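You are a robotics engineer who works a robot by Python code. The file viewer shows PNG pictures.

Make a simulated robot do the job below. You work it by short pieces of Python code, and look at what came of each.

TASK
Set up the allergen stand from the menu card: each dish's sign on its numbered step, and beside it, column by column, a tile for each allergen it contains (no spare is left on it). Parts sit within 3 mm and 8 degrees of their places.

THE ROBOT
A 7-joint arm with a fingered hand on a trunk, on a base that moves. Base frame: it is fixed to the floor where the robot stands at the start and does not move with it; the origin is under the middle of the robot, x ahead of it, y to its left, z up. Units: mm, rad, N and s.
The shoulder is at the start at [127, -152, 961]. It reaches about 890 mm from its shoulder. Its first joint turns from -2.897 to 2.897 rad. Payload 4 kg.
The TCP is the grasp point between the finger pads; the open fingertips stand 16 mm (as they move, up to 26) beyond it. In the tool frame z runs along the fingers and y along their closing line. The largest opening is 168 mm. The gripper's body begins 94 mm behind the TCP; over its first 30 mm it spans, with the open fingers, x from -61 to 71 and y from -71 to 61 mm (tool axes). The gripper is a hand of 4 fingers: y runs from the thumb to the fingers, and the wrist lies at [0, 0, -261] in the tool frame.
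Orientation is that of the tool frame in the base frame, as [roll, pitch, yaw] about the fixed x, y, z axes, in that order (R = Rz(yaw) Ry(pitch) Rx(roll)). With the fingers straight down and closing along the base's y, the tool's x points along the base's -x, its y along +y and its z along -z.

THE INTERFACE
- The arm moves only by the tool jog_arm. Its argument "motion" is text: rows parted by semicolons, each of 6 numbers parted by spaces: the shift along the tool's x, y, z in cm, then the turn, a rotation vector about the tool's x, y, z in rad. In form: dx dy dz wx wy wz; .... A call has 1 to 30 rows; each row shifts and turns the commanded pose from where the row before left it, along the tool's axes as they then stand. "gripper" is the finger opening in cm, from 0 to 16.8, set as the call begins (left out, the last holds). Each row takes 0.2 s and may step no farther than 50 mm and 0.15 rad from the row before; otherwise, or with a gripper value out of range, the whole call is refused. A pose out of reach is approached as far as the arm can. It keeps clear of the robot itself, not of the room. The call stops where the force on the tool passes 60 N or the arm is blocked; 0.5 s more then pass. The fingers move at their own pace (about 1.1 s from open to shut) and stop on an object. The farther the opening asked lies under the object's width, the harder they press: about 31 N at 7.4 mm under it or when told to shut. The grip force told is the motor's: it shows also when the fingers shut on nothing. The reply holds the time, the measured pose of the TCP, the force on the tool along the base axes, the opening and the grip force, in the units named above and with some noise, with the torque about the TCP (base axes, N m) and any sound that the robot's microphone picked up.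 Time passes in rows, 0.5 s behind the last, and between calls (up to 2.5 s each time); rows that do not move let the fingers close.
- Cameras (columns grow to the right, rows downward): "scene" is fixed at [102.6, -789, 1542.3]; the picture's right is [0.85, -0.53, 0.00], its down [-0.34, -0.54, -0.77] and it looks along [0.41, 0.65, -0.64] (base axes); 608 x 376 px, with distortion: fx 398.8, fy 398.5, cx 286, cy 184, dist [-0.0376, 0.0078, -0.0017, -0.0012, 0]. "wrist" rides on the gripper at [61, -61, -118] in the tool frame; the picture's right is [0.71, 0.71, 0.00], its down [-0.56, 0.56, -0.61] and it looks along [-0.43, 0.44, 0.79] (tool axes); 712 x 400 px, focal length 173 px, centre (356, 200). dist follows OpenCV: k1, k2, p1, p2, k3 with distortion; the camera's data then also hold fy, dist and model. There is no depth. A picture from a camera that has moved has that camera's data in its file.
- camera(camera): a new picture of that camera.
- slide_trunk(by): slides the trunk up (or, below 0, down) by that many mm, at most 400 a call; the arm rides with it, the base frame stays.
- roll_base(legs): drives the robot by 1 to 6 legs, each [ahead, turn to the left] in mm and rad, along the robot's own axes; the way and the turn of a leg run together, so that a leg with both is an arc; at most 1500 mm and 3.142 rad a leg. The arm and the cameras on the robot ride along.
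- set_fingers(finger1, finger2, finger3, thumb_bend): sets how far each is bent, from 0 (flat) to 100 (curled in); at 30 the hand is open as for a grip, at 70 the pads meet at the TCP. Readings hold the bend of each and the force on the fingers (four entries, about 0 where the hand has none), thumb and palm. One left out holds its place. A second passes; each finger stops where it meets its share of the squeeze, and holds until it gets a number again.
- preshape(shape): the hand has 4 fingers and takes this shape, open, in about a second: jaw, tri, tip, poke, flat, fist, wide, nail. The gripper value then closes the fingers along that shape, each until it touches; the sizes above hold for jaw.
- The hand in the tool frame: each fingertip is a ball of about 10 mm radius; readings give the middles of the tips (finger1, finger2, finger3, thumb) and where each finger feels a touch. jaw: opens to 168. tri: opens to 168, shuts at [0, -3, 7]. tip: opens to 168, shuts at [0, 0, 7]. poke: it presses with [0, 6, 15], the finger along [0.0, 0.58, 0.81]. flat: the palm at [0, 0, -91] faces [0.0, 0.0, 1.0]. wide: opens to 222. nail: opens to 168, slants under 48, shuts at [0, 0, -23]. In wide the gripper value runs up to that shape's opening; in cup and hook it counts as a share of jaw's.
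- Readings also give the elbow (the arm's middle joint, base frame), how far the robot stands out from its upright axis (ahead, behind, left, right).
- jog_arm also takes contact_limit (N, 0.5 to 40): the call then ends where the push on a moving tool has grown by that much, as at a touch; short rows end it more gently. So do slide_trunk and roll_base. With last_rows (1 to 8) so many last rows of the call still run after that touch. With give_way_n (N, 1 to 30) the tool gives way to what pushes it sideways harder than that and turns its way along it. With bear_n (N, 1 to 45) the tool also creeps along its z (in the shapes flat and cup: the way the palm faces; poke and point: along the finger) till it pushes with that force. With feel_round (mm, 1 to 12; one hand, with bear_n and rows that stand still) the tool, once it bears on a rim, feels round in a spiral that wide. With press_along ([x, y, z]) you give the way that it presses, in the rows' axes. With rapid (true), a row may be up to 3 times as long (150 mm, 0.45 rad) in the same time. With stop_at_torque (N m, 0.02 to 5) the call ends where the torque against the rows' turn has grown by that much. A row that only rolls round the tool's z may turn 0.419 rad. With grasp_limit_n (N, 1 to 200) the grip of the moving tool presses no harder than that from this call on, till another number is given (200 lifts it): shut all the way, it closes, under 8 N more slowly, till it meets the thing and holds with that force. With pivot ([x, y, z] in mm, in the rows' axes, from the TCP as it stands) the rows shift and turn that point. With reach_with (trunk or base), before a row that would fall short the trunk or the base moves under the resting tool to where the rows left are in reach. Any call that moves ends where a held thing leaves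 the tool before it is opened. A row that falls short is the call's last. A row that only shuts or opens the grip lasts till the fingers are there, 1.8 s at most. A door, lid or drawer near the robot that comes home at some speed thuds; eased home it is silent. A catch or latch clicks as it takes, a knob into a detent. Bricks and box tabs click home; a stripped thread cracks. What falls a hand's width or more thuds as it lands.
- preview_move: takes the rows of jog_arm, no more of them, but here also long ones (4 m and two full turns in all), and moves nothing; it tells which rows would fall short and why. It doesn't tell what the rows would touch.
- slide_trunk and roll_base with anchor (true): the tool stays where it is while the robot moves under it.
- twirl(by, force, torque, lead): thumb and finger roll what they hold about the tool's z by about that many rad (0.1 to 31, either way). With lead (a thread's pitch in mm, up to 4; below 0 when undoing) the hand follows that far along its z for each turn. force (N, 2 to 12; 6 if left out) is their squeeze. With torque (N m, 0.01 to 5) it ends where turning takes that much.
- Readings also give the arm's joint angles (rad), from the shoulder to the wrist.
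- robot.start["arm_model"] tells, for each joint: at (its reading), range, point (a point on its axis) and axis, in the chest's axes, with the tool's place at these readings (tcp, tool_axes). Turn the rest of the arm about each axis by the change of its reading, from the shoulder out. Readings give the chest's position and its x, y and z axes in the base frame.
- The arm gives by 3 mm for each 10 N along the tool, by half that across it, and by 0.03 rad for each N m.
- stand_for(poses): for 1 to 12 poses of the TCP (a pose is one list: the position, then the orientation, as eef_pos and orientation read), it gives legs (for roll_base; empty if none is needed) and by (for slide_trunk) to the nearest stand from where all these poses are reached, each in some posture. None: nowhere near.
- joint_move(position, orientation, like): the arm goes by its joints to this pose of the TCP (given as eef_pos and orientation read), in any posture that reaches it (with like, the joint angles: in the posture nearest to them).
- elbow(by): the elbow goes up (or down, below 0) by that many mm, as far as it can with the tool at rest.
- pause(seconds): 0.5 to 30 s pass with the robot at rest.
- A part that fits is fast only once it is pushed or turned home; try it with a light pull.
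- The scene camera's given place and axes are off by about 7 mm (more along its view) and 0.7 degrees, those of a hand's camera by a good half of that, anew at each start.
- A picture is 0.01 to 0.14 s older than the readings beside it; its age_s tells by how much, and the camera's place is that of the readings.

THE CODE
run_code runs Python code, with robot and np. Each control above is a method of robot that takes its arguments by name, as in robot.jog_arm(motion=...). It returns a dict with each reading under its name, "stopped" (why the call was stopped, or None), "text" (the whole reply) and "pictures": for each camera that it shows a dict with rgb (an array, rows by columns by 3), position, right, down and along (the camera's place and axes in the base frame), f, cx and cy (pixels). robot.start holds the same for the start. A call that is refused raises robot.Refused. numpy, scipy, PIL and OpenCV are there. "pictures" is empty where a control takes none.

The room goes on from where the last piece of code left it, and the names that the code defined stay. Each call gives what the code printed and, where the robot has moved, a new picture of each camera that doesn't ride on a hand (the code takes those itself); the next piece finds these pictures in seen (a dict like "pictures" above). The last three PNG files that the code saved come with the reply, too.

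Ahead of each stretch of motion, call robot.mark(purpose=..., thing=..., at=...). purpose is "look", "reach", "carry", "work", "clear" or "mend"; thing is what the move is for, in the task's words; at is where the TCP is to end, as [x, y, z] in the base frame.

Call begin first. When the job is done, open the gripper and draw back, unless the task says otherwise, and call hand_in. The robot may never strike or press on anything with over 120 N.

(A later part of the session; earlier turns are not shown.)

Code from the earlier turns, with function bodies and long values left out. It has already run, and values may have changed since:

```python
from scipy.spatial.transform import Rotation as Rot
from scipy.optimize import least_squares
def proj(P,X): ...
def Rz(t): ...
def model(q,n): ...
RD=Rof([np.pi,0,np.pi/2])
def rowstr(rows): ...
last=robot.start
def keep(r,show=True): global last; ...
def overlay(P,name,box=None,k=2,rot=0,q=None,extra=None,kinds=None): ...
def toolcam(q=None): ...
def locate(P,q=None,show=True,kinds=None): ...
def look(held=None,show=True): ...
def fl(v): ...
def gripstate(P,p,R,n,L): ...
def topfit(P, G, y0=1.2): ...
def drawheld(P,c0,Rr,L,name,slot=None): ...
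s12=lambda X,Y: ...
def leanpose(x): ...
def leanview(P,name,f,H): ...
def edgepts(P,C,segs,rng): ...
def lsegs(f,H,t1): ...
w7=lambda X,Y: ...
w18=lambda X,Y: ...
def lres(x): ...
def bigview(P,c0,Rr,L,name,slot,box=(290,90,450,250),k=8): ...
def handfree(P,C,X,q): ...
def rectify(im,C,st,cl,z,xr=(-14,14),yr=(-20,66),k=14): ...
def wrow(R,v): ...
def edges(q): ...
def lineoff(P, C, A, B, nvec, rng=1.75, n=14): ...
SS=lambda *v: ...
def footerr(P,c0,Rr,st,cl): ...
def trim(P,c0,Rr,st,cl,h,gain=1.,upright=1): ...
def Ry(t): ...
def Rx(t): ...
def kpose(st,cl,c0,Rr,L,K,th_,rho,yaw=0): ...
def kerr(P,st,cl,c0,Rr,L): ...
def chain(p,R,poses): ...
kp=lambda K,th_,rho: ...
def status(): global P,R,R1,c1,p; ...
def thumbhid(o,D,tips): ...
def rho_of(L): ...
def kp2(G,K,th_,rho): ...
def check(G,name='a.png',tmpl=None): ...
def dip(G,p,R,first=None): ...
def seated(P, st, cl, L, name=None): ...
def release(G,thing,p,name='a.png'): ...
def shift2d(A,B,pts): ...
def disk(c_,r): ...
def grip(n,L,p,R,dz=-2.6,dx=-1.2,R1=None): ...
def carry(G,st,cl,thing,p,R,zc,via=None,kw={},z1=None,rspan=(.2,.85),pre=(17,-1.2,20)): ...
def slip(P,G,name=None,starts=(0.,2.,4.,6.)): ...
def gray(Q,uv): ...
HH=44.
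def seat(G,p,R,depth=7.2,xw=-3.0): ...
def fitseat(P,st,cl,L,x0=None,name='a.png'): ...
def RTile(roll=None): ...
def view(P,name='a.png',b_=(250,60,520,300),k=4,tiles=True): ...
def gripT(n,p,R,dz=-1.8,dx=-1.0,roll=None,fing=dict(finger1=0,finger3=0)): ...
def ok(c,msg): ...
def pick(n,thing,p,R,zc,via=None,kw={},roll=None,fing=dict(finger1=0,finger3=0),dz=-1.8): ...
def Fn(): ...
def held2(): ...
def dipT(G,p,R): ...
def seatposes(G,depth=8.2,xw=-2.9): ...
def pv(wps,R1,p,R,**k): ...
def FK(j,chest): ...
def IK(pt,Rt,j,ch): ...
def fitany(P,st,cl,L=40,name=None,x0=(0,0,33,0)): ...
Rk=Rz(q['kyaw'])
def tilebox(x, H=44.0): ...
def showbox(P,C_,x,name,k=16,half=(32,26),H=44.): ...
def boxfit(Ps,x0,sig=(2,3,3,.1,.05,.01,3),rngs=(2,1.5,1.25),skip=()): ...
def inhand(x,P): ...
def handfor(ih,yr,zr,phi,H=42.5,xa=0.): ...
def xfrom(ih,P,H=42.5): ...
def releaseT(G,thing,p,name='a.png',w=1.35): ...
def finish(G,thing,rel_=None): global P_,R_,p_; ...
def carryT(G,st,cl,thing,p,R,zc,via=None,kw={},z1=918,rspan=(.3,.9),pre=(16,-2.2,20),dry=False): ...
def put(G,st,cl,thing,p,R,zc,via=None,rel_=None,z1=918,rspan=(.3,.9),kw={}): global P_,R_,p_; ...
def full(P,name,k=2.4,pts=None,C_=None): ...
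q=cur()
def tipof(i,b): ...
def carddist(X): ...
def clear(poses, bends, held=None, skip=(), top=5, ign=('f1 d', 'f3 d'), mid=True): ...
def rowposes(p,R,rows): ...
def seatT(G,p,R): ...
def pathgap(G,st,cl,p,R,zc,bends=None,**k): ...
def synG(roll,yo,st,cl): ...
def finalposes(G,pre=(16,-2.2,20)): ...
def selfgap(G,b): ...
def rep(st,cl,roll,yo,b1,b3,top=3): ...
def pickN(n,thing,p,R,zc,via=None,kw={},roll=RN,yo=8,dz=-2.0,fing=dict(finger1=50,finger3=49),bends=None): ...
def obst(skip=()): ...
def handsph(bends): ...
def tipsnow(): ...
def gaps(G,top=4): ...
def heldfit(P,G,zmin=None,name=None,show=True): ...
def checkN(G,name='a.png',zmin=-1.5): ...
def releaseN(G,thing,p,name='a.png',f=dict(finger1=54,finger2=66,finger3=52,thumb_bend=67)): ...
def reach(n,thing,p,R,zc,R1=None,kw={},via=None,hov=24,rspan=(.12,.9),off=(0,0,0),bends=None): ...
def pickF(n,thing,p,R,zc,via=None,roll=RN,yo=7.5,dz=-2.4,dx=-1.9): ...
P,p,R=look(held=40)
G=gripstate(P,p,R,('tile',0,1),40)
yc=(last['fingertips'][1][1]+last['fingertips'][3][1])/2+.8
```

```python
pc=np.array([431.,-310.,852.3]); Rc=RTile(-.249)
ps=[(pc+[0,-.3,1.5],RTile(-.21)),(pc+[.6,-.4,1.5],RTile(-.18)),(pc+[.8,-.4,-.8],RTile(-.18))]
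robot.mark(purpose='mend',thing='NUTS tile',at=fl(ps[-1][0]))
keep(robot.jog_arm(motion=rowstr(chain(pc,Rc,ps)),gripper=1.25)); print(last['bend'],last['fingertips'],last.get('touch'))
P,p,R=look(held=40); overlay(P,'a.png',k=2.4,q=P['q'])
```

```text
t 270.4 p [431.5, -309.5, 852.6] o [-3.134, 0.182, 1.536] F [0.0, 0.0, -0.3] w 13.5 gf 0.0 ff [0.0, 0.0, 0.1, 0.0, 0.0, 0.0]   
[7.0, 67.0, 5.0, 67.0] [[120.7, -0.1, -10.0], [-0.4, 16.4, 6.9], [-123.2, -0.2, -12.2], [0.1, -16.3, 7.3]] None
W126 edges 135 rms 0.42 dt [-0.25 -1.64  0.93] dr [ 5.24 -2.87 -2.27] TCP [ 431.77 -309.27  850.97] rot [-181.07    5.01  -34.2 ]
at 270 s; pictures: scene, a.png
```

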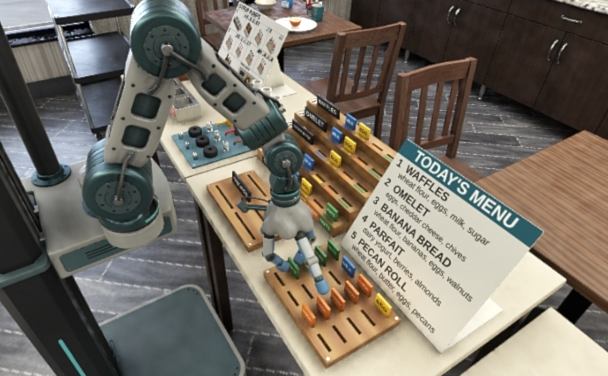

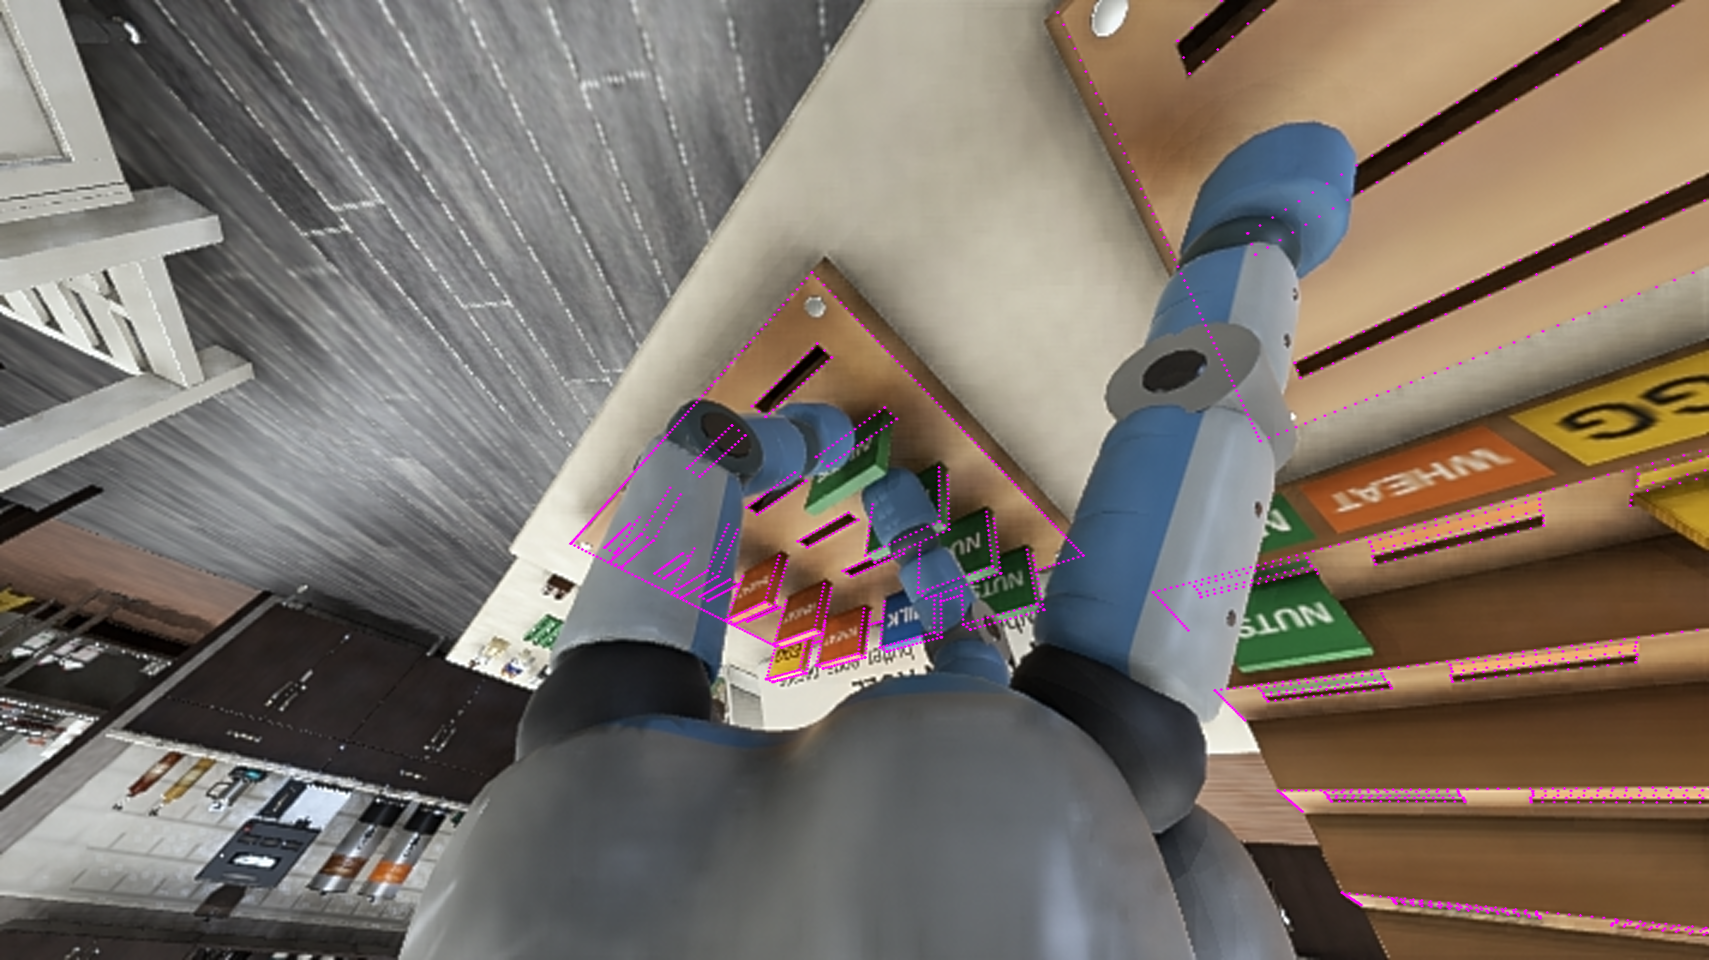

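```python
robot.mark(purpose='reach',thing='NUTS tile',at=fl(p))
keep(robot.jog_arm(motion='0 0 0 0 0 0',gripper=0,grasp_limit_n=14)); print(last['bend'],last['fingertips'],last.get('touch'))
ok(held2() and last['finger forces'][1]>9,'pinch')
keep(robot.set_fingers(finger1=0,finger3=53))
def regrip(n,st,cl):
    P,p,R=look(held=40,show=False); G=gripstate(P,p,R,n,40); yc=(last['fingertips'][1][1]+last['fingertips'][3][1])/2+.8; topfit(P,G,y0=yc); G['st'],G['cl']=st,cl
    return G,P,p,R
for i in range(5):
    G,P,p,R=regrip(('tile',0,1),4,3)
    if gaps(G)>6 or i==4 or not held2(): break
    keep(robot.set_fingers(finger3=53))
drawheld(P,G['c'],G['Rr'],40,'b.png')
```

```text
t 271.3 p [431.6, -309.7, 852.6] o [-3.134, 0.182, 1.536] F [0.2, -0.2, 1.1] w 5.2 gf 13.7 ff [0.1, 11.7, 0.0, 0.1, 11.3, 0.0]   
[8.0, 70.0, 9.0, 68.0] [[120.4, -0.2, -8.7], [-0.9, 9.5, 6.2], [-119.8, 0.2, -9.6], [-0.4, -9.8, 5.0]] [None, [0.3, 3.0, 6.2], None, [-0.5, -2.7, 5.1]]
t 272.4 p [431.4, -309.7, 852.7] o [-3.134, 0.182, 1.536] F [1.1, 0.4, -0.4] w 115.4 gf 13.0 ff [0.1, 12.5, 0.0, 0.0, 12.4, 0.1]   
in slot: along 0.20 lean -1.43 mm yaw -0.006 top [-9.51 -0.17 -0.48] foot [-1.54  1.52 42.76] {'tn': 3, 'tf': 11, 'tl': 3, 'tr': 3, 'vr': 1}
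[0.0, 70.0, 30.0, 69.0] [[127.5, 0.1, -16.5], [-0.9, 9.5, 6.2], [-94.0, 0.2, 6.1], [0.1, -9.7, 6.2]] tile gap [89.7, 51.5] [(('card', 'f2 d'), -7.3, 8), (('placed4,0', 'f0 d'), 3.0, 5), (('step4', 'f0 d'), 11.3, 4), (('step3', 'f0 d'), 12.6, 0)]
t 273.4 p [431.5, -309.7, 852.7] o [-3.134, 0.182, 1.536] F [0.2, -0.4, -0.1] w 117.6 gf 12.2 ff [0.1, 12.4, 0.0, 0.0, 12.5, 0.0]   
in slot: along 0.22 lean -1.41 mm yaw -0.006 top [-9.47 -0.21 -0.57] foot [-1.51  1.45 42.68] {'tn': 3, 'tf': 11, 'tl': 3, 'tr': 3, 'vr': 1}
[0.0, 70.0, 39.0, 69.0] [[129.8, -0.1, -18.4], [-0.9, 9.5, 6.2], [-74.6, 0.0, 11.8], [0.1, -9.7, 6.2]] tile gap [89.9, 35.0] [(('card', 'f2 d'), -10.0, 8), (('placed4,0', 'f0 d'), 0.4, 5), (('step4', 'f0 d'), 12.4, 4), (('step3', 'f0 d'), 13.7, 0)]
t 274.3 p [431.5, -309.7, 852.7] o [-3.134, 0.182, 1.536] F [0.7, -0.1, 0.2] w 117.6 gf 12.3 ff [0.1, 12.4, 0.1, 0.1, 12.5, 0.1]   
in slot: along 0.21 lean -1.41 mm yaw -0.006 top [-9.48 -0.2  -0.55] foot [-1.51  1.45 42.69] {'tn': 3, 'tf': 11, 'tl': 3, 'tr': 3, 'vr': 1}
[0.0, 70.0, 43.0, 69.0] [[129.8, -0.1, -18.4], [-0.9, 9.5, 6.2], [-64.4, -0.4, 12.2], [0.1, -9.7, 6.2]] tile gap [90.0, 26.0] [(('card', 'f2 d'), -0.7, 9), (('placed4,0', 'f0 d'), 0.4, 5), (('step4', 'f0 d'), 12.4, 4), (('step3', 'f0 d'), 13.7, 0)]
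t 275.2 p [431.5, -309.7, 852.7] o [-3.134, 0.182, 1.536] F [0.8, 0.4, -0.3] w 117.6 gf 12.2 ff [0.1, 12.4, 0.0, 0.0, 12.4, 0.0]   
in slot: along 0.15 lean -1.38 mm yaw -0.007 top [-9.54 -0.17 -0.52] foot [-1.57  1.46 42.72] {'tn': 3, 'tf': 11, 'tl': 3, 'tr': 3, 'vr': 1}
[0.0, 70.0, 46.0, 69.0] [[129.8, -0.1, -18.4], [-0.9, 9.5, 6.2], [-59.2, -0.7, 10.9], [0.1, -9.7, 6.2]] tile gap [90.0, 20.9] [(('placed4,0', 'f0 d'), 0.3, 5), (('card', 'f2 d'), 4.6, 8), (('step4', 'f0 d'), 12.4, 4), (('step3', 'f0 d'), 13.6, 0)]
t 276.1 p [431.5, -309.7, 852.7] o [-3.134, 0.182, 1.536] F [0.4, -0.2, 0.7] w 117.6 gf 12.5 ff [0.0, 12.4, 0.0, 0.0, 12.4, 0.0]   
in slot: along 0.12 lean -1.41 mm yaw -0.007 top [-9.57 -0.19 -0.54] foot [-1.61  1.45 42.7 ] {'tn': 3, 'tf': 11, 'tl': 3, 'tr': 3, 'vr': 1}
[0.0, 70.0, 50.0, 69.0] [[129.8, -0.1, -18.4], [-0.9, 9.5, 6.2], [-51.6, -0.3, 8.8], [0.1, -9.7, 6.2]] tile gap [90.0, 13.0] [(('placed4,0', 'f0 d'), 0.3, 5), (('card', 'f2 d'), 11.0, 8), (('step4', 'f0 d'), 12.4, 4), (('step3', 'f0 d'), 13.6, 0)]
at 276 s; pictures: scene, b.png
```

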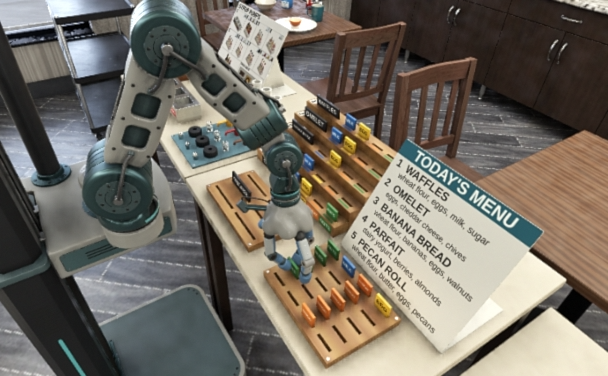

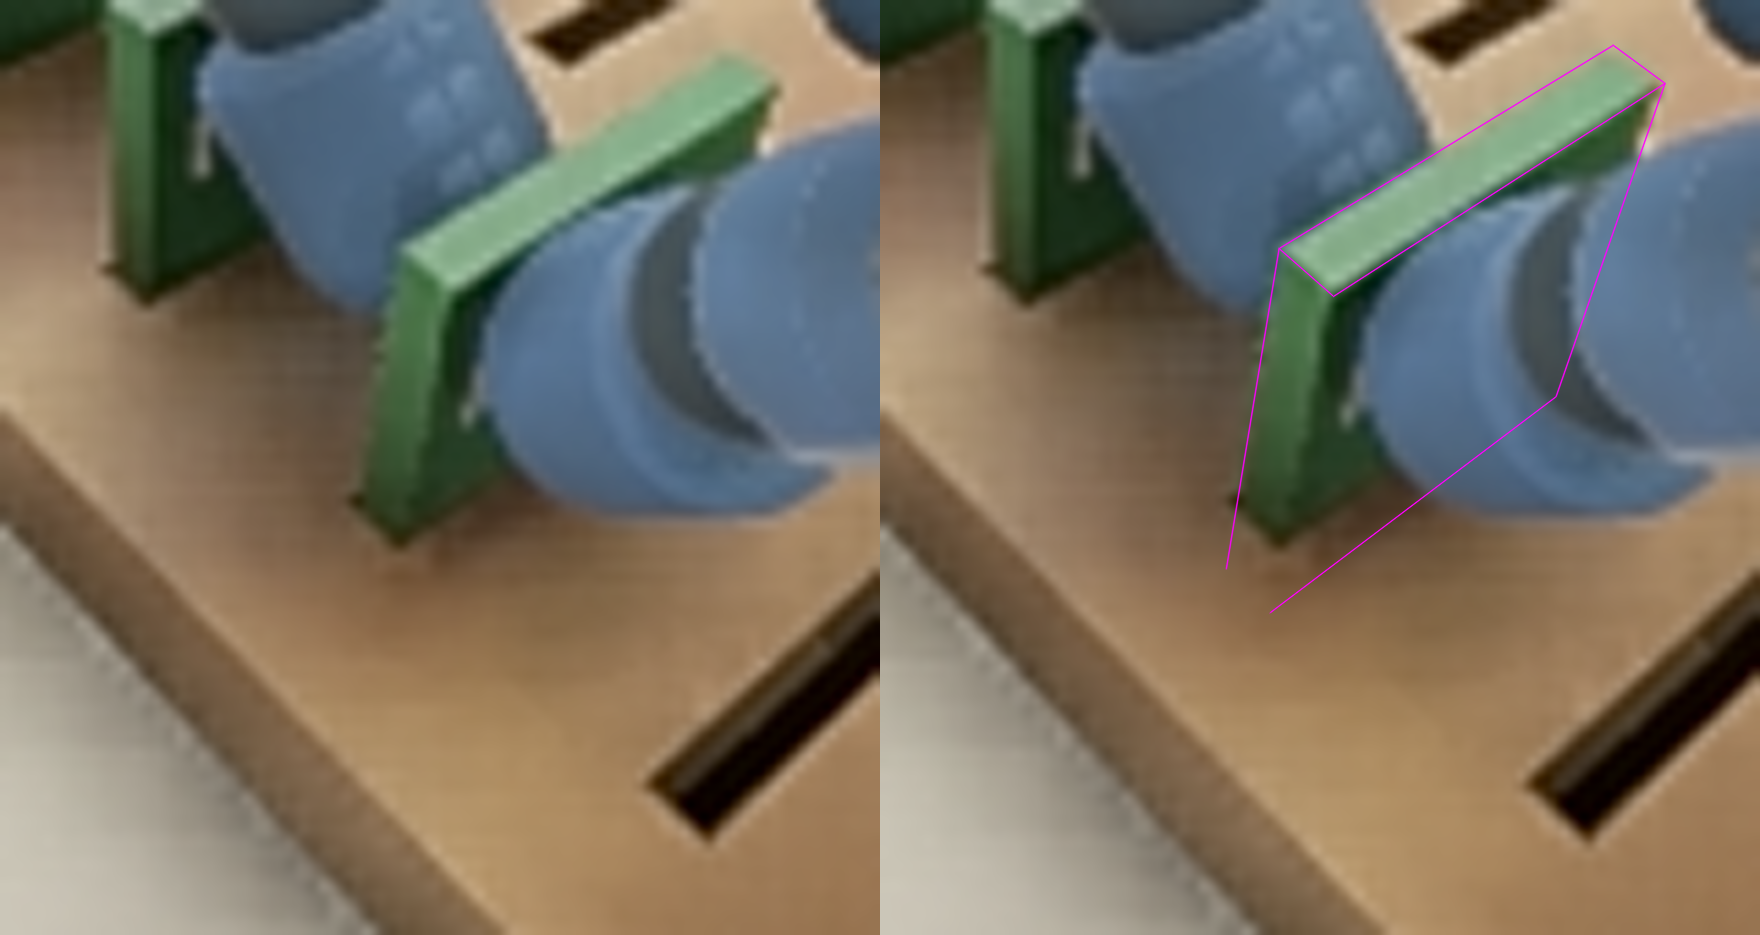

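```python
keep(robot.set_fingers(finger1=11))
G,P,p,R=regrip(('tile',0,1),4,3); ok(gaps(G)>4 and held2(),'gaps')
def pathgap(G,st,cl,p,R,zc,**k):
    rows=carryT(G,st,cl,'',p,R,zc,dry=True,**k); ps=rowposes(p,R,rows)[4:-1]
    return len(rows),clear(ps,[last['fingertips']]*len(ps),held=(G['c'],G['Rr']),top=5)
via=[[575,-222,935]]; n_,gp=pathgap(G,4,3,p,R,938,via=via,z1=920,pre=(14,-2.2,19)); print(n_,gp); ok(gp[0][1]>6,'gap')
_check=check; check=checkN
try: P,p,R=carryT(G,4,3,'NUTS tile',p,R,938,via=via,z1=920,pre=(14,-2.2,19))
finally: check=_check
gaps(G)
```

```text
t 277.0 p [431.5, -309.7, 852.7] o [-3.134, 0.182, 1.536] F [-0.3, 0.6, 0.9] w 107.6 gf 12.2 ff [0.0, 12.4, 0.1, 0.0, 12.4, 0.1]   
in slot: along 0.12 lean -1.28 mm yaw -0.007 top [-9.65 -0.04 -0.29] foot [-1.66  1.51 42.96] {'tn': 3, 'tf': 11, 'tl': 3, 'tr': 3, 'vr': 1}
[8.0, 70.0, 53.0, 69.0] [[121.0, 0.1, -10.1], [-0.9, 9.5, 6.2], [-46.2, 0.1, 7.1], [0.1, -9.7, 6.2]] tile gap [83.6, 7.3] [(('step4', 'f0 d'), 7.0, 4), (('step3', 'f0 d'), 9.3, 0), (('placed4,0', 'f0 d'), 10.7, 6), (('card', 'f2 d'), 14.8, 8)]
15 [(('step3', 'tile'), 8.9, 8), (('step4', 'tile'), 10.5, 9), (('step3', 'f0 d'), 12.1, 8), (('placed4,0', 'f0 d'), 13.3, 9), (('step3', 'f1 d'), 16.9, 9)]
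t 280.5 p [645.5, -223.5, 915.2] o [2.871, 0.264, 1.49] F [-0.4, 1.0, 1.0] w 109.4 gf 12.5 ff [0.1, 12.2, 0.0, 0.0, 11.9, 0.0]   
[6.0, 70.0, 53.0, 69.0] [None, [-0.2, 2.5, 5.6], None, [-0.3, -2.9, 5.1]]
W133 edges 465 rms 0.34 dt [ 0.5  -1.72  0.07] dr [ 3.3   1.7  -1.93] TCP [ 645.89 -223.55  915.31] rot [-272.09 -258.15  -44.73]
slip [-0.19 -0.07  0.03] [ 8.14 -7.48 -1.6 ] ncc 0.17 top [-9.79 -0.04 -0.34] foot [-2.13  1.15 42.98]
heldfit [ 0.12 -0.3   0.15] [-159.68  -49.84  -49.27] rms 0.64 top [-9.22 -0.91 -0.57] foot [-3.15  7.18 42.25] {'tf': 10, 'tn': 0, 'tl': 3, 'tr': 1, 'vf': 15, 'vr': 0, 'bl': 0, 'bn': 2}
corner [ 4.64 16.6   8.04] pitch,roll,yaw [-288.79  -95.2    -5.63]
corner [ 9.25 15.42  8.83] pitch,roll,yaw [-437.85 -160.84   53.31]
corner [ 6.95 15.95  8.32] pitch,roll,yaw [-363.66 -126.93   25.01]
[6.0, 70.0, 53.0, 69.0] [[122.8, 0.5, -12.2], [-0.9, 9.5, 6.2], [-46.2, 0.1, 7.1], [0.1, -9.7, 6.2]] tile gap [86.8, 7.3] [(('placed4,0', 'f0 d'), 8.2, 5), (('step3', 'f0 d'), 10.3, 1), (('step4', 'f0 d'), 12.6, 4), (('card', 'f2 d'), 13.4, 8)]
at 281 s; pictures: scene, a.png
```

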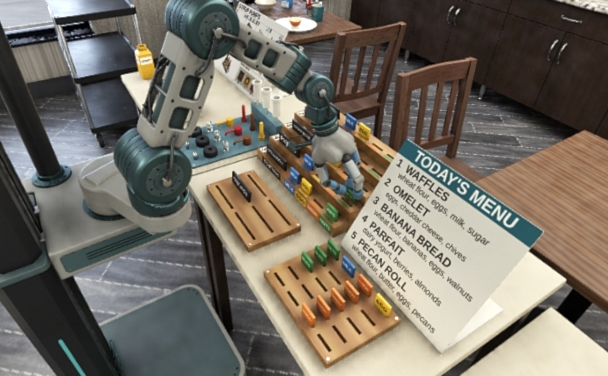

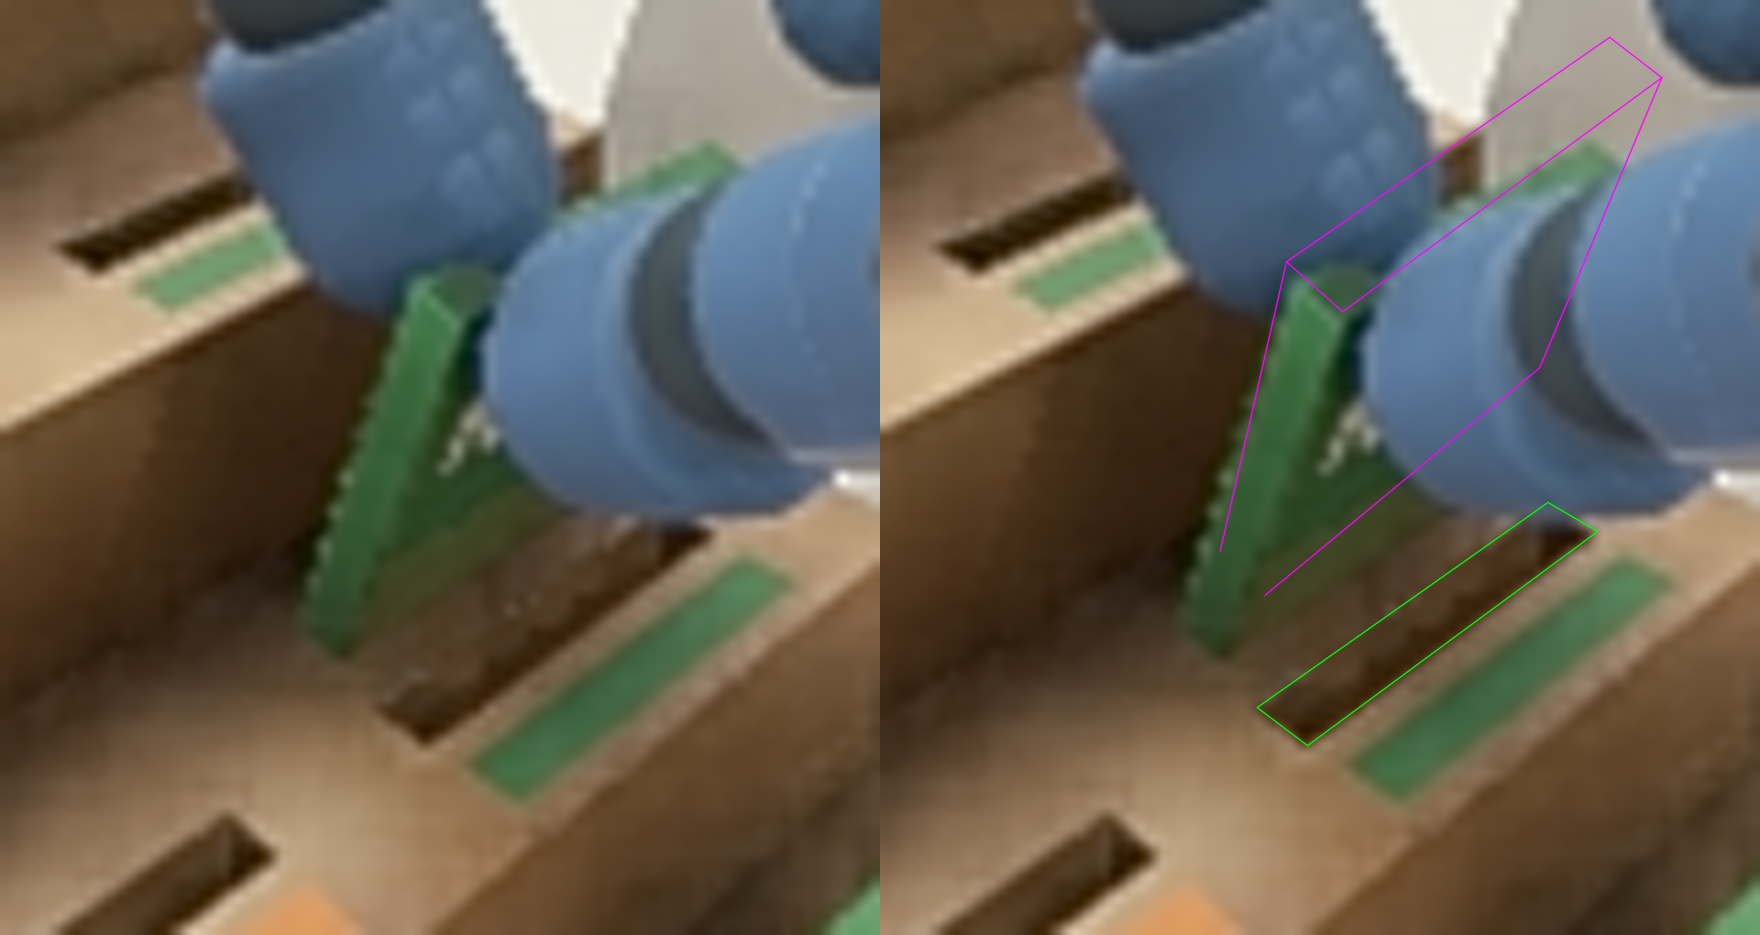

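```python
def px(X,Y): return np.array([(880-1-X+.5)/11-.5+325,(935-1-Y+.5)/11-.5+135])
obs={(1,1,0):px(413,283),(-1,1,0):px(455,325),(1,1,1):px(302,625),(-1,1,1):px(343,660),(1,-1,0):px(710,143)}
Ct=toolcam()
def cornerfit(obs,c0,R0,yc=.7):
    def pose_(x): return c0+x[:3],Rot.from_rotvec(x[3:]).as_matrix()@R0
    def res(x):
        c,Rr=pose_(x); X=np.array([c+Rr@[20*b,3*a,42.5*k] for a,b,k in obs]); yp=(Rr.T@(np.array([0,yc,5.8])-c))[1]
        return np.r_[((proj(Ct,X)-list(obs.values()))/.4).ravel(),yp/.4,x[5]/.03]
    o=least_squares(res,np.zeros(6),x_scale=[1,1,1,.02,.02,.02]); c,Rr=pose_(o.x)
    print('res',np.round(o.fun,1),'top',c,'rot',Rot.from_matrix(Rr).as_rotvec(),'pinch in tile',Rr.T@(np.array([0,yc,5.8])-c)); return c,Rr
c1,R1=cornerfit(obs,G['c'],G['Rr']); G['now']=(c1,R1)
c2,R2=heldfit(P,G); print('pinch in tile',R2.T@(np.array([0,.7,5.8])-c2)); drawheld(P,c2,R2,40,'a.png',(4,3))
so=model(q,('slot',4,3,0))
for c_,R_2 in ((c1,R1),(c2,R2)):
    kerr(P,4,3,c_,R_2,40); print('right corner',Rk.T@(P['p']+P['R']@(c_+R_2@[-20,-3,44])-so))
```

```text
res [ 1.1  0.4 -1.1 -0.5  0.2  1.  -0.2 -1.1 -0.2  0.  -0.3  0.1] top [-10.13   0.79   9.65] rot [-0.02  0.36  0.01] pinch in tile [10.84 -0.12 -0.03]
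heldfit [-0.26 -0.16 -0.33] [-13.62  21.65  -1.61] rms 0.25 top [-10.31   0.7    9.54] foot [ 6.1   2.22 50.33] {'tf': 3, 'tn': 0, 'tl': 3, 'tr': 0, 'vf': 19, 'vr': 0, 'bl': 3, 'bn': 0}
pinch in tile [10.96  0.03  0.38]
corner [ 6.8  21.82  2.59] pitch,roll,yaw [-284.13   85.86   36.16]
right corner [  8.25 -18.    -0.84]
corner [ 6.93 22.58  3.3 ] pitch,roll,yaw [-297.39  105.09   48.05]
right corner [  8.84 -17.16  -0.89]
at 281 s; pictures: a.png
```

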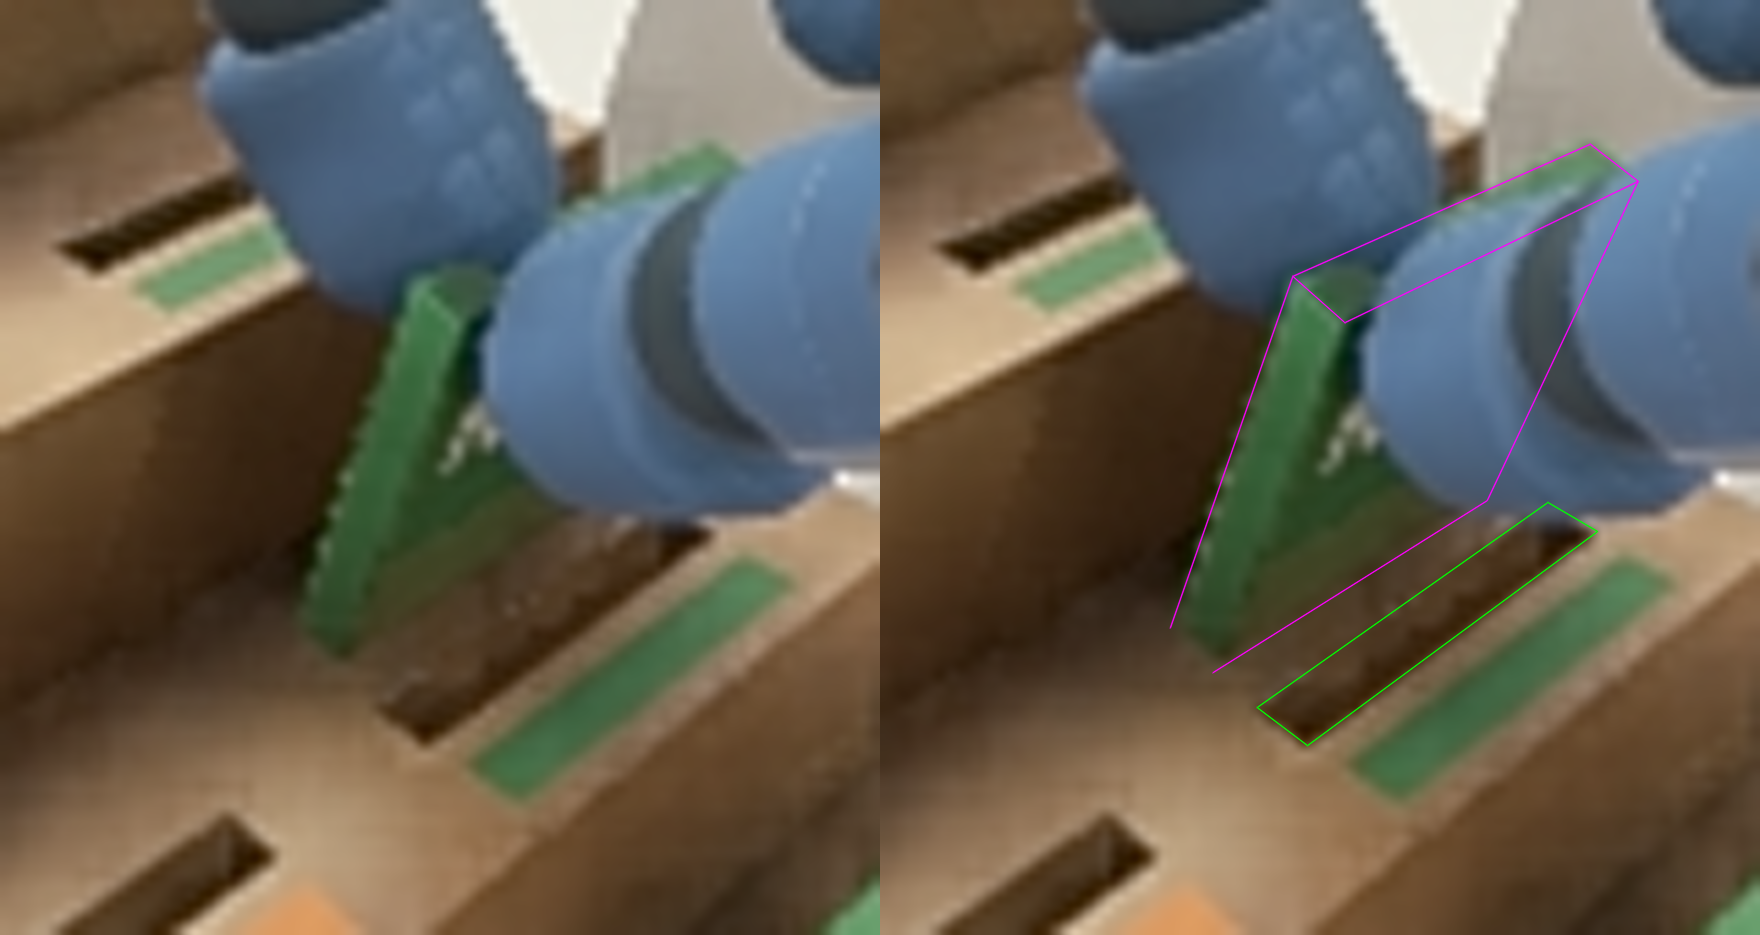

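```python
G['c'],G['Rr']=(c1+c2)/2,Rot.from_matrix([R1,R2]).mean().as_matrix(); G['P']=P; G['now']=(G['c'],G['Rr'])
def kpr(G,Kr,th,phi,yaw=0):
    c0,Rr=G['now']; Rt=Rk@Rz(yaw)@Rx(phi)@Ry(th)@RD@Rr.T
    return model(q,('slot',G['st'],G['cl'],0))+Rk@np.array(Kr,float)-Rt@(c0+Rr@[-20,-3,HH]),Rt
def checkR(G,name='a.png',zmin=-1.5):
    P,p,R=look(show=False); P['hb']=(*G['now'],40); p,R=locate(P); so=model(q,('slot',G['st'],G['cl'],0)); print(last['bend'],last.get('touch'))
    cs,Rs=slip(P,G,starts=(0.,1.)); c1,R1=heldfit(P,G,zmin=so[2]+zmin)
    for c_,R_2 in ((cs,Rs),(c1,R1)):
        kerr(P,G['st'],G['cl'],c_,R_2,40); print('  right corner',Rk.T@(P['p']+P['R']@(c_+R_2@[-20,-3,44])-so),'pinch in tile',R_2.T@(np.array([0,.7,5.8])-c_))
    G['both']=((cs,Rs),(c1,R1)); drawheld(P,(cs+c1)/2,Rot.from_matrix([Rs,R1]).mean().as_matrix(),40,name,(G['st'],G['cl'])); return P,p,R
ps=[kpr(G,*v) for v in (((7.8,-17.8,.8),-.29,.095,.03),((3.5,-18.1,1.6),-.29,.09,.012),((0,-18.3,1.0),-.29,.09,0),((-1.4,-18.4,-.5),-.29,.09,0),((-2.1,-18.6,-1.8),-.29,.09,0))]
print([np.round(a-so,1).tolist() for a,b in ps],np.round(p-so,1)); print(clear(ps,[last['fingertips']]*5,top=4))
robot.mark(purpose='mend',thing='NUTS tile',at=fl(kpr(G,(-2.3,-20.2,-7),-.01,.03)[0]))
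keep(robot.jog_arm(motion=rowstr(chain(p,R,ps)),contact_limit=2.5))
P,p,R=checkR(G)
```

```text
[[-4.6, 10.3, 51.6], [-8.4, 10.5, 52.3], [-11.5, 10.6, 51.7], [-12.9, 10.5, 50.2], [-13.6, 10.3, 48.9]] [-4.2 10.3 49.9]
[(('placed4,0', 'f0 d'), 11.9, 0), (('step3', 'f0 d'), 15.0, 1), (('step4', 'f0 d'), 17.7, 4), (('step3', 'f1 d'), 18.1, 0)]
t 281.8 p [636.9, -226.1, 914.3] o [2.871, 0.263, 1.452] F [-0.2, 1.0, 0.1] w 109.4 gf 11.6 ff [0.0, 11.8, 0.0, 0.0, 12.0, 0.0]   
W134 edges 438 rms 0.31 dt [ 0.04 -0.87  0.49] dr [ 1.75  0.85 -1.64] TCP [ 636.56 -224.63  913.9 ] rot [-276.83 -253.    -82.47]
[6.0, 70.0, 53.0, 69.0] [None, [0.3, 2.8, 6.0], None, [0.0, -2.6, 6.2]]
slip [0.01 0.01 0.1 ] [ 3.23  5.1  -0.03] ncc 0.98 top [-10.19   0.74   9.74] foot [ 5.99  1.86 50.65]
heldfit [ 0.15 -0.19  0.58] [53.19 84.03  0.53] rms 0.24 top [-9.74  0.34 11.01] foot [ 9.61 -0.54 50.52] {'tf': 3, 'tn': 0, 'tl': 3, 'tr': 0, 'vf': 21, 'vr': 0, 'bl': 3, 'bn': 3}
corner [-2.09 20.66  1.49] pitch,roll,yaw [-287.77  100.91    4.13]
  right corner [ -1.92 -19.14  -2.54] pinch in tile [10.92 -0.05  0.08]
corner [-4.15 24.05  1.79] pitch,roll,yaw [-241.52  182.06    4.47]
  right corner [ -3.97 -15.29  -5.45] pinch in tile [11.04  0.12 -0.4 ]
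at 282 s; pictures: scene, a.png
```

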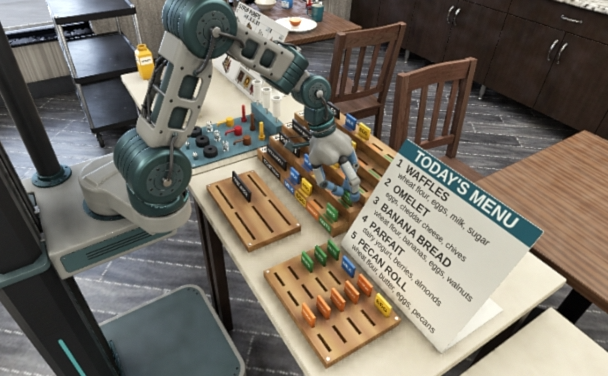

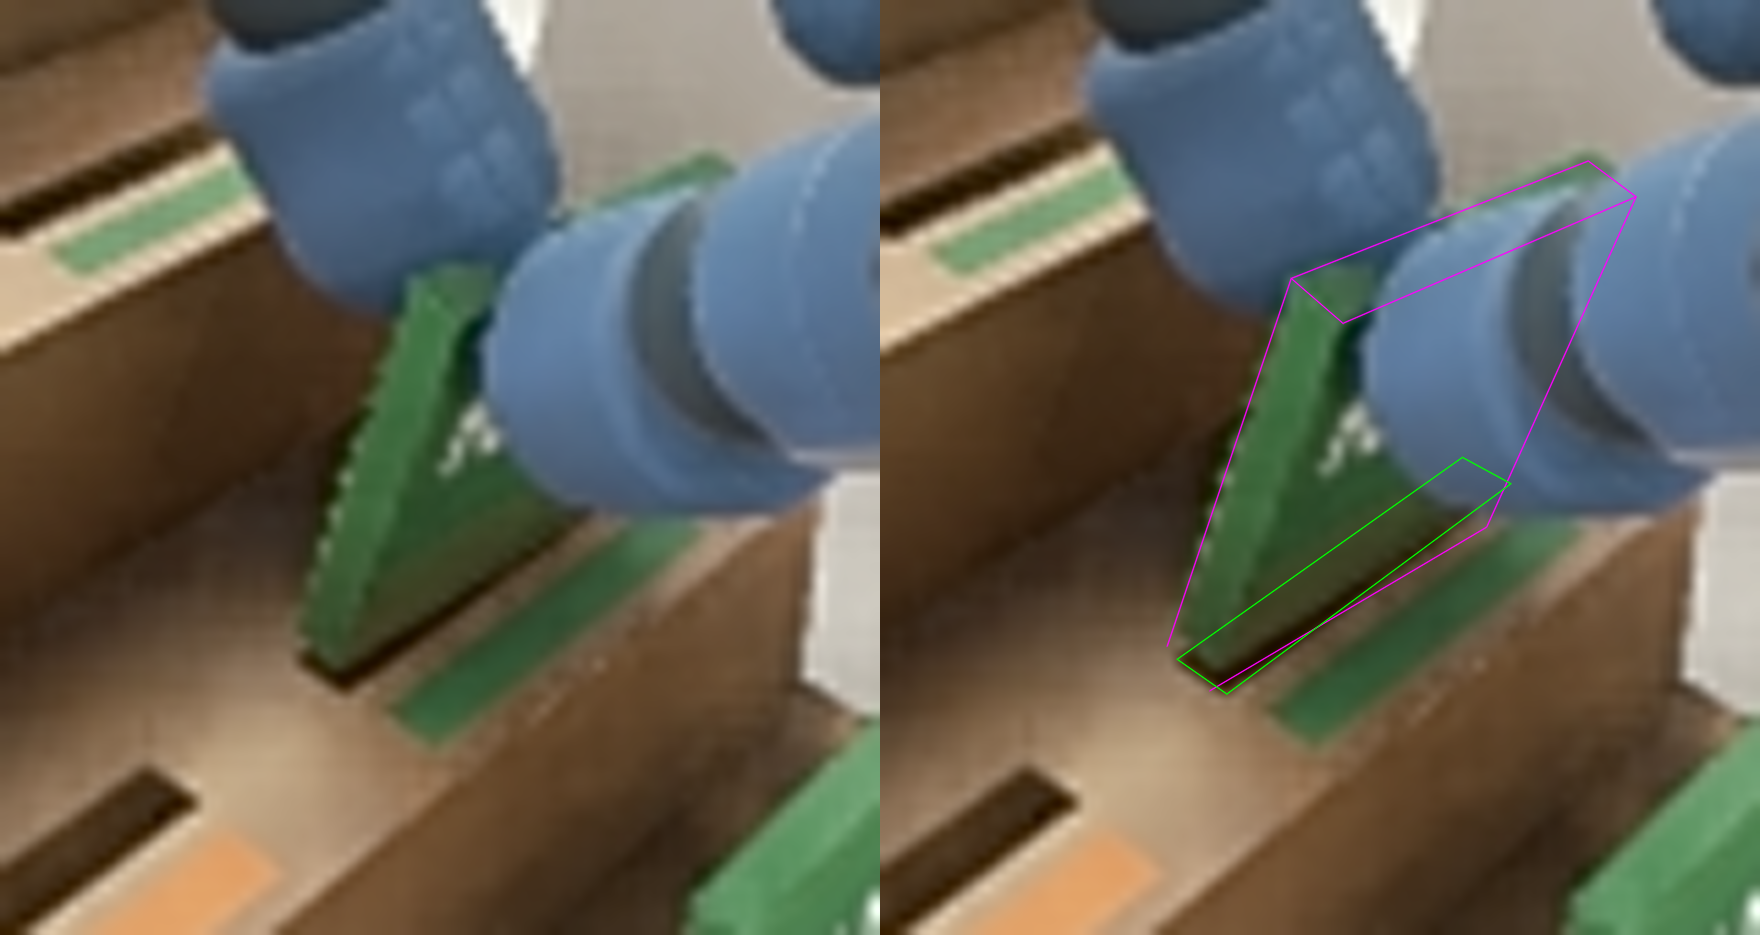

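```python
G['now']=G['both'][0]
ps=[kpr(G,*v) for v in (((-2.5,-19.7,-2.9),-.24,.085),((-2.7,-20.1,-3.4),-.17,.07),((-2.8,-20.2,-4.0),-.10,.05),((-2.8,-20.1,-5.2),-.06,.035),((-2.6,-20.,-6.4),-.03,.03),((-2.4,-20.,-7.3),-.015,.03))]
print([np.round(a-so,1).tolist() for a,b in ps]); gp=clear(ps,[last['fingertips']]*6,top=4); print(gp); ok(gp[0][1]>1.5,'gap')
rows=chain(p,R,ps); ok(robot.preview_move(motion=rowstr(rows))['text'].startswith('every'),'pv')
keep(robot.jog_arm(motion=rowstr(rows),contact_limit=3))
P,p,R=checkR(G,'c.png',zmin=1)
```

```text
[[-11.7, 9.4, 48.2], [-8.5, 9.7, 47.8], [-5.1, 10.5, 46.9], [-3.1, 11.3, 45.3], [-1.4, 11.6, 43.9], [-0.5, 11.6, 43.0]]
[(('step4', 'f0 d'), 2.8, 5), (('step3', 'f1 d'), 8.7, 5), (('placed4,0', 'f0 d'), 12.4, 5), (('step3', 'f0 d'), 17.6, 5)]
t 283.4 p [649.1, -222.0, 909.3] o [-3.129, 0.35, 1.546] F [0.3, 0.6, -0.4] w 109.4 gf 12.2 ff [0.1, 11.9, 0.1, 0.0, 11.6, 0.1]   
W135 edges 401 rms 0.35 dt [1.23 0.22 0.2 ] dr [ 0.54  0.94 -0.09] TCP [ 648.93 -222.13  908.54] rot [-348.2    18.92  -27.99]
[6.0, 70.0, 53.0, 69.0] [None, [-0.3, 2.8, 5.9], None, [0.2, -3.1, 7.0]]
slip [ 0.01  0.01 -0.19] [0.63 2.4  0.08] ncc 0.99 top [-10.21   0.75   9.43] foot [ 5.86  1.98 50.37]
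heldfit [ 0.02 -0.17  0.35] [-10.47  14.03   0.13] rms 0.31 top [-10.12   0.61  10.23] foot [ 6.63  2.16 50.89] {'tf': 3, 'tn': 0, 'tl': 3, 'tr': 0, 'vf': 18, 'vr': 0, 'bl': 0, 'bn': 0}
corner [-3.1  19.99 -5.74] pitch,roll,yaw [-14.13  25.48  -5.61]
  right corner [ -3.32 -20.    -6.76] pinch in tile [10.83 -0.06  0.35]
corner [-2.97 20.52 -6.18] pitch,roll,yaw [-21.55  42.23  -2.89]
  right corner [ -3.09 -19.44  -7.87] pinch in tile [11.04  0.13 -0.24]
at 283 s; pictures: scene, c.png
```

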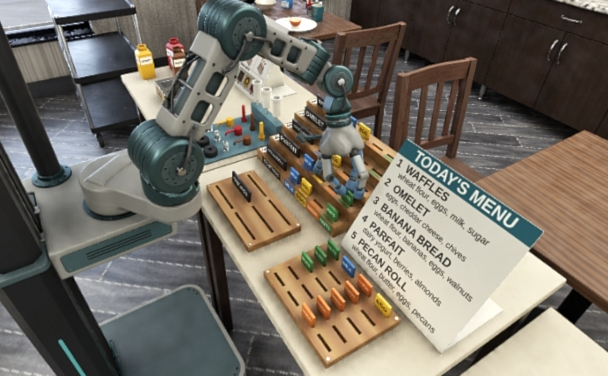

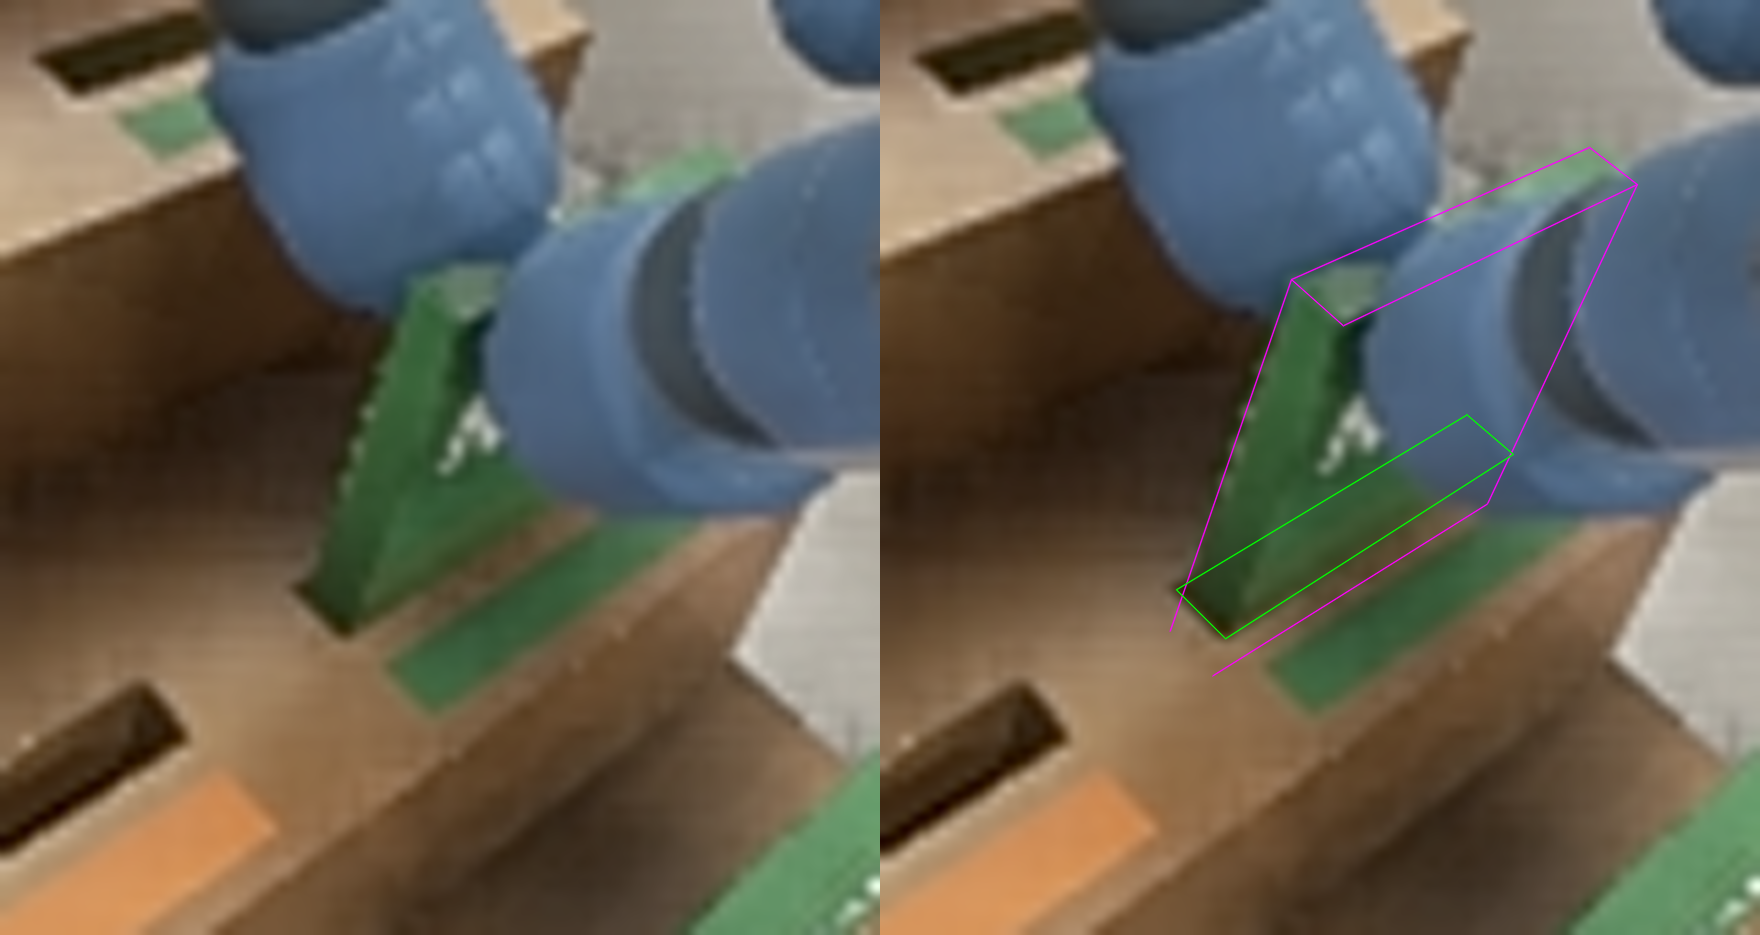

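```python
P,p,R=releaseN(G,'NUTS tile',p,'d.png',f=dict(finger1=5,finger2=66.5,thumb_bend=66.5))
```

```text
t 284.4 p [648.6, -222.0, 909.1] o [-3.129, 0.35, 1.546] F [-0.4, 0.4, -0.5] w 114.1 gf 0.0 ff [0.0, 0.0, 0.0, 0.0, 0.0, 0.0]   
[0.0, 66.0, 53.0, 66.0] [[126.6, -0.4, -14.4], [-0.2, 16.7, 5.4], [-46.2, 0.1, 7.1], [0.0, -17.4, 6.3]] None
top: across 0.4 along -0.1 height 32.1 roll 0.007 n 33 rms 0.28
at 284 s; pictures: scene, d.png
```

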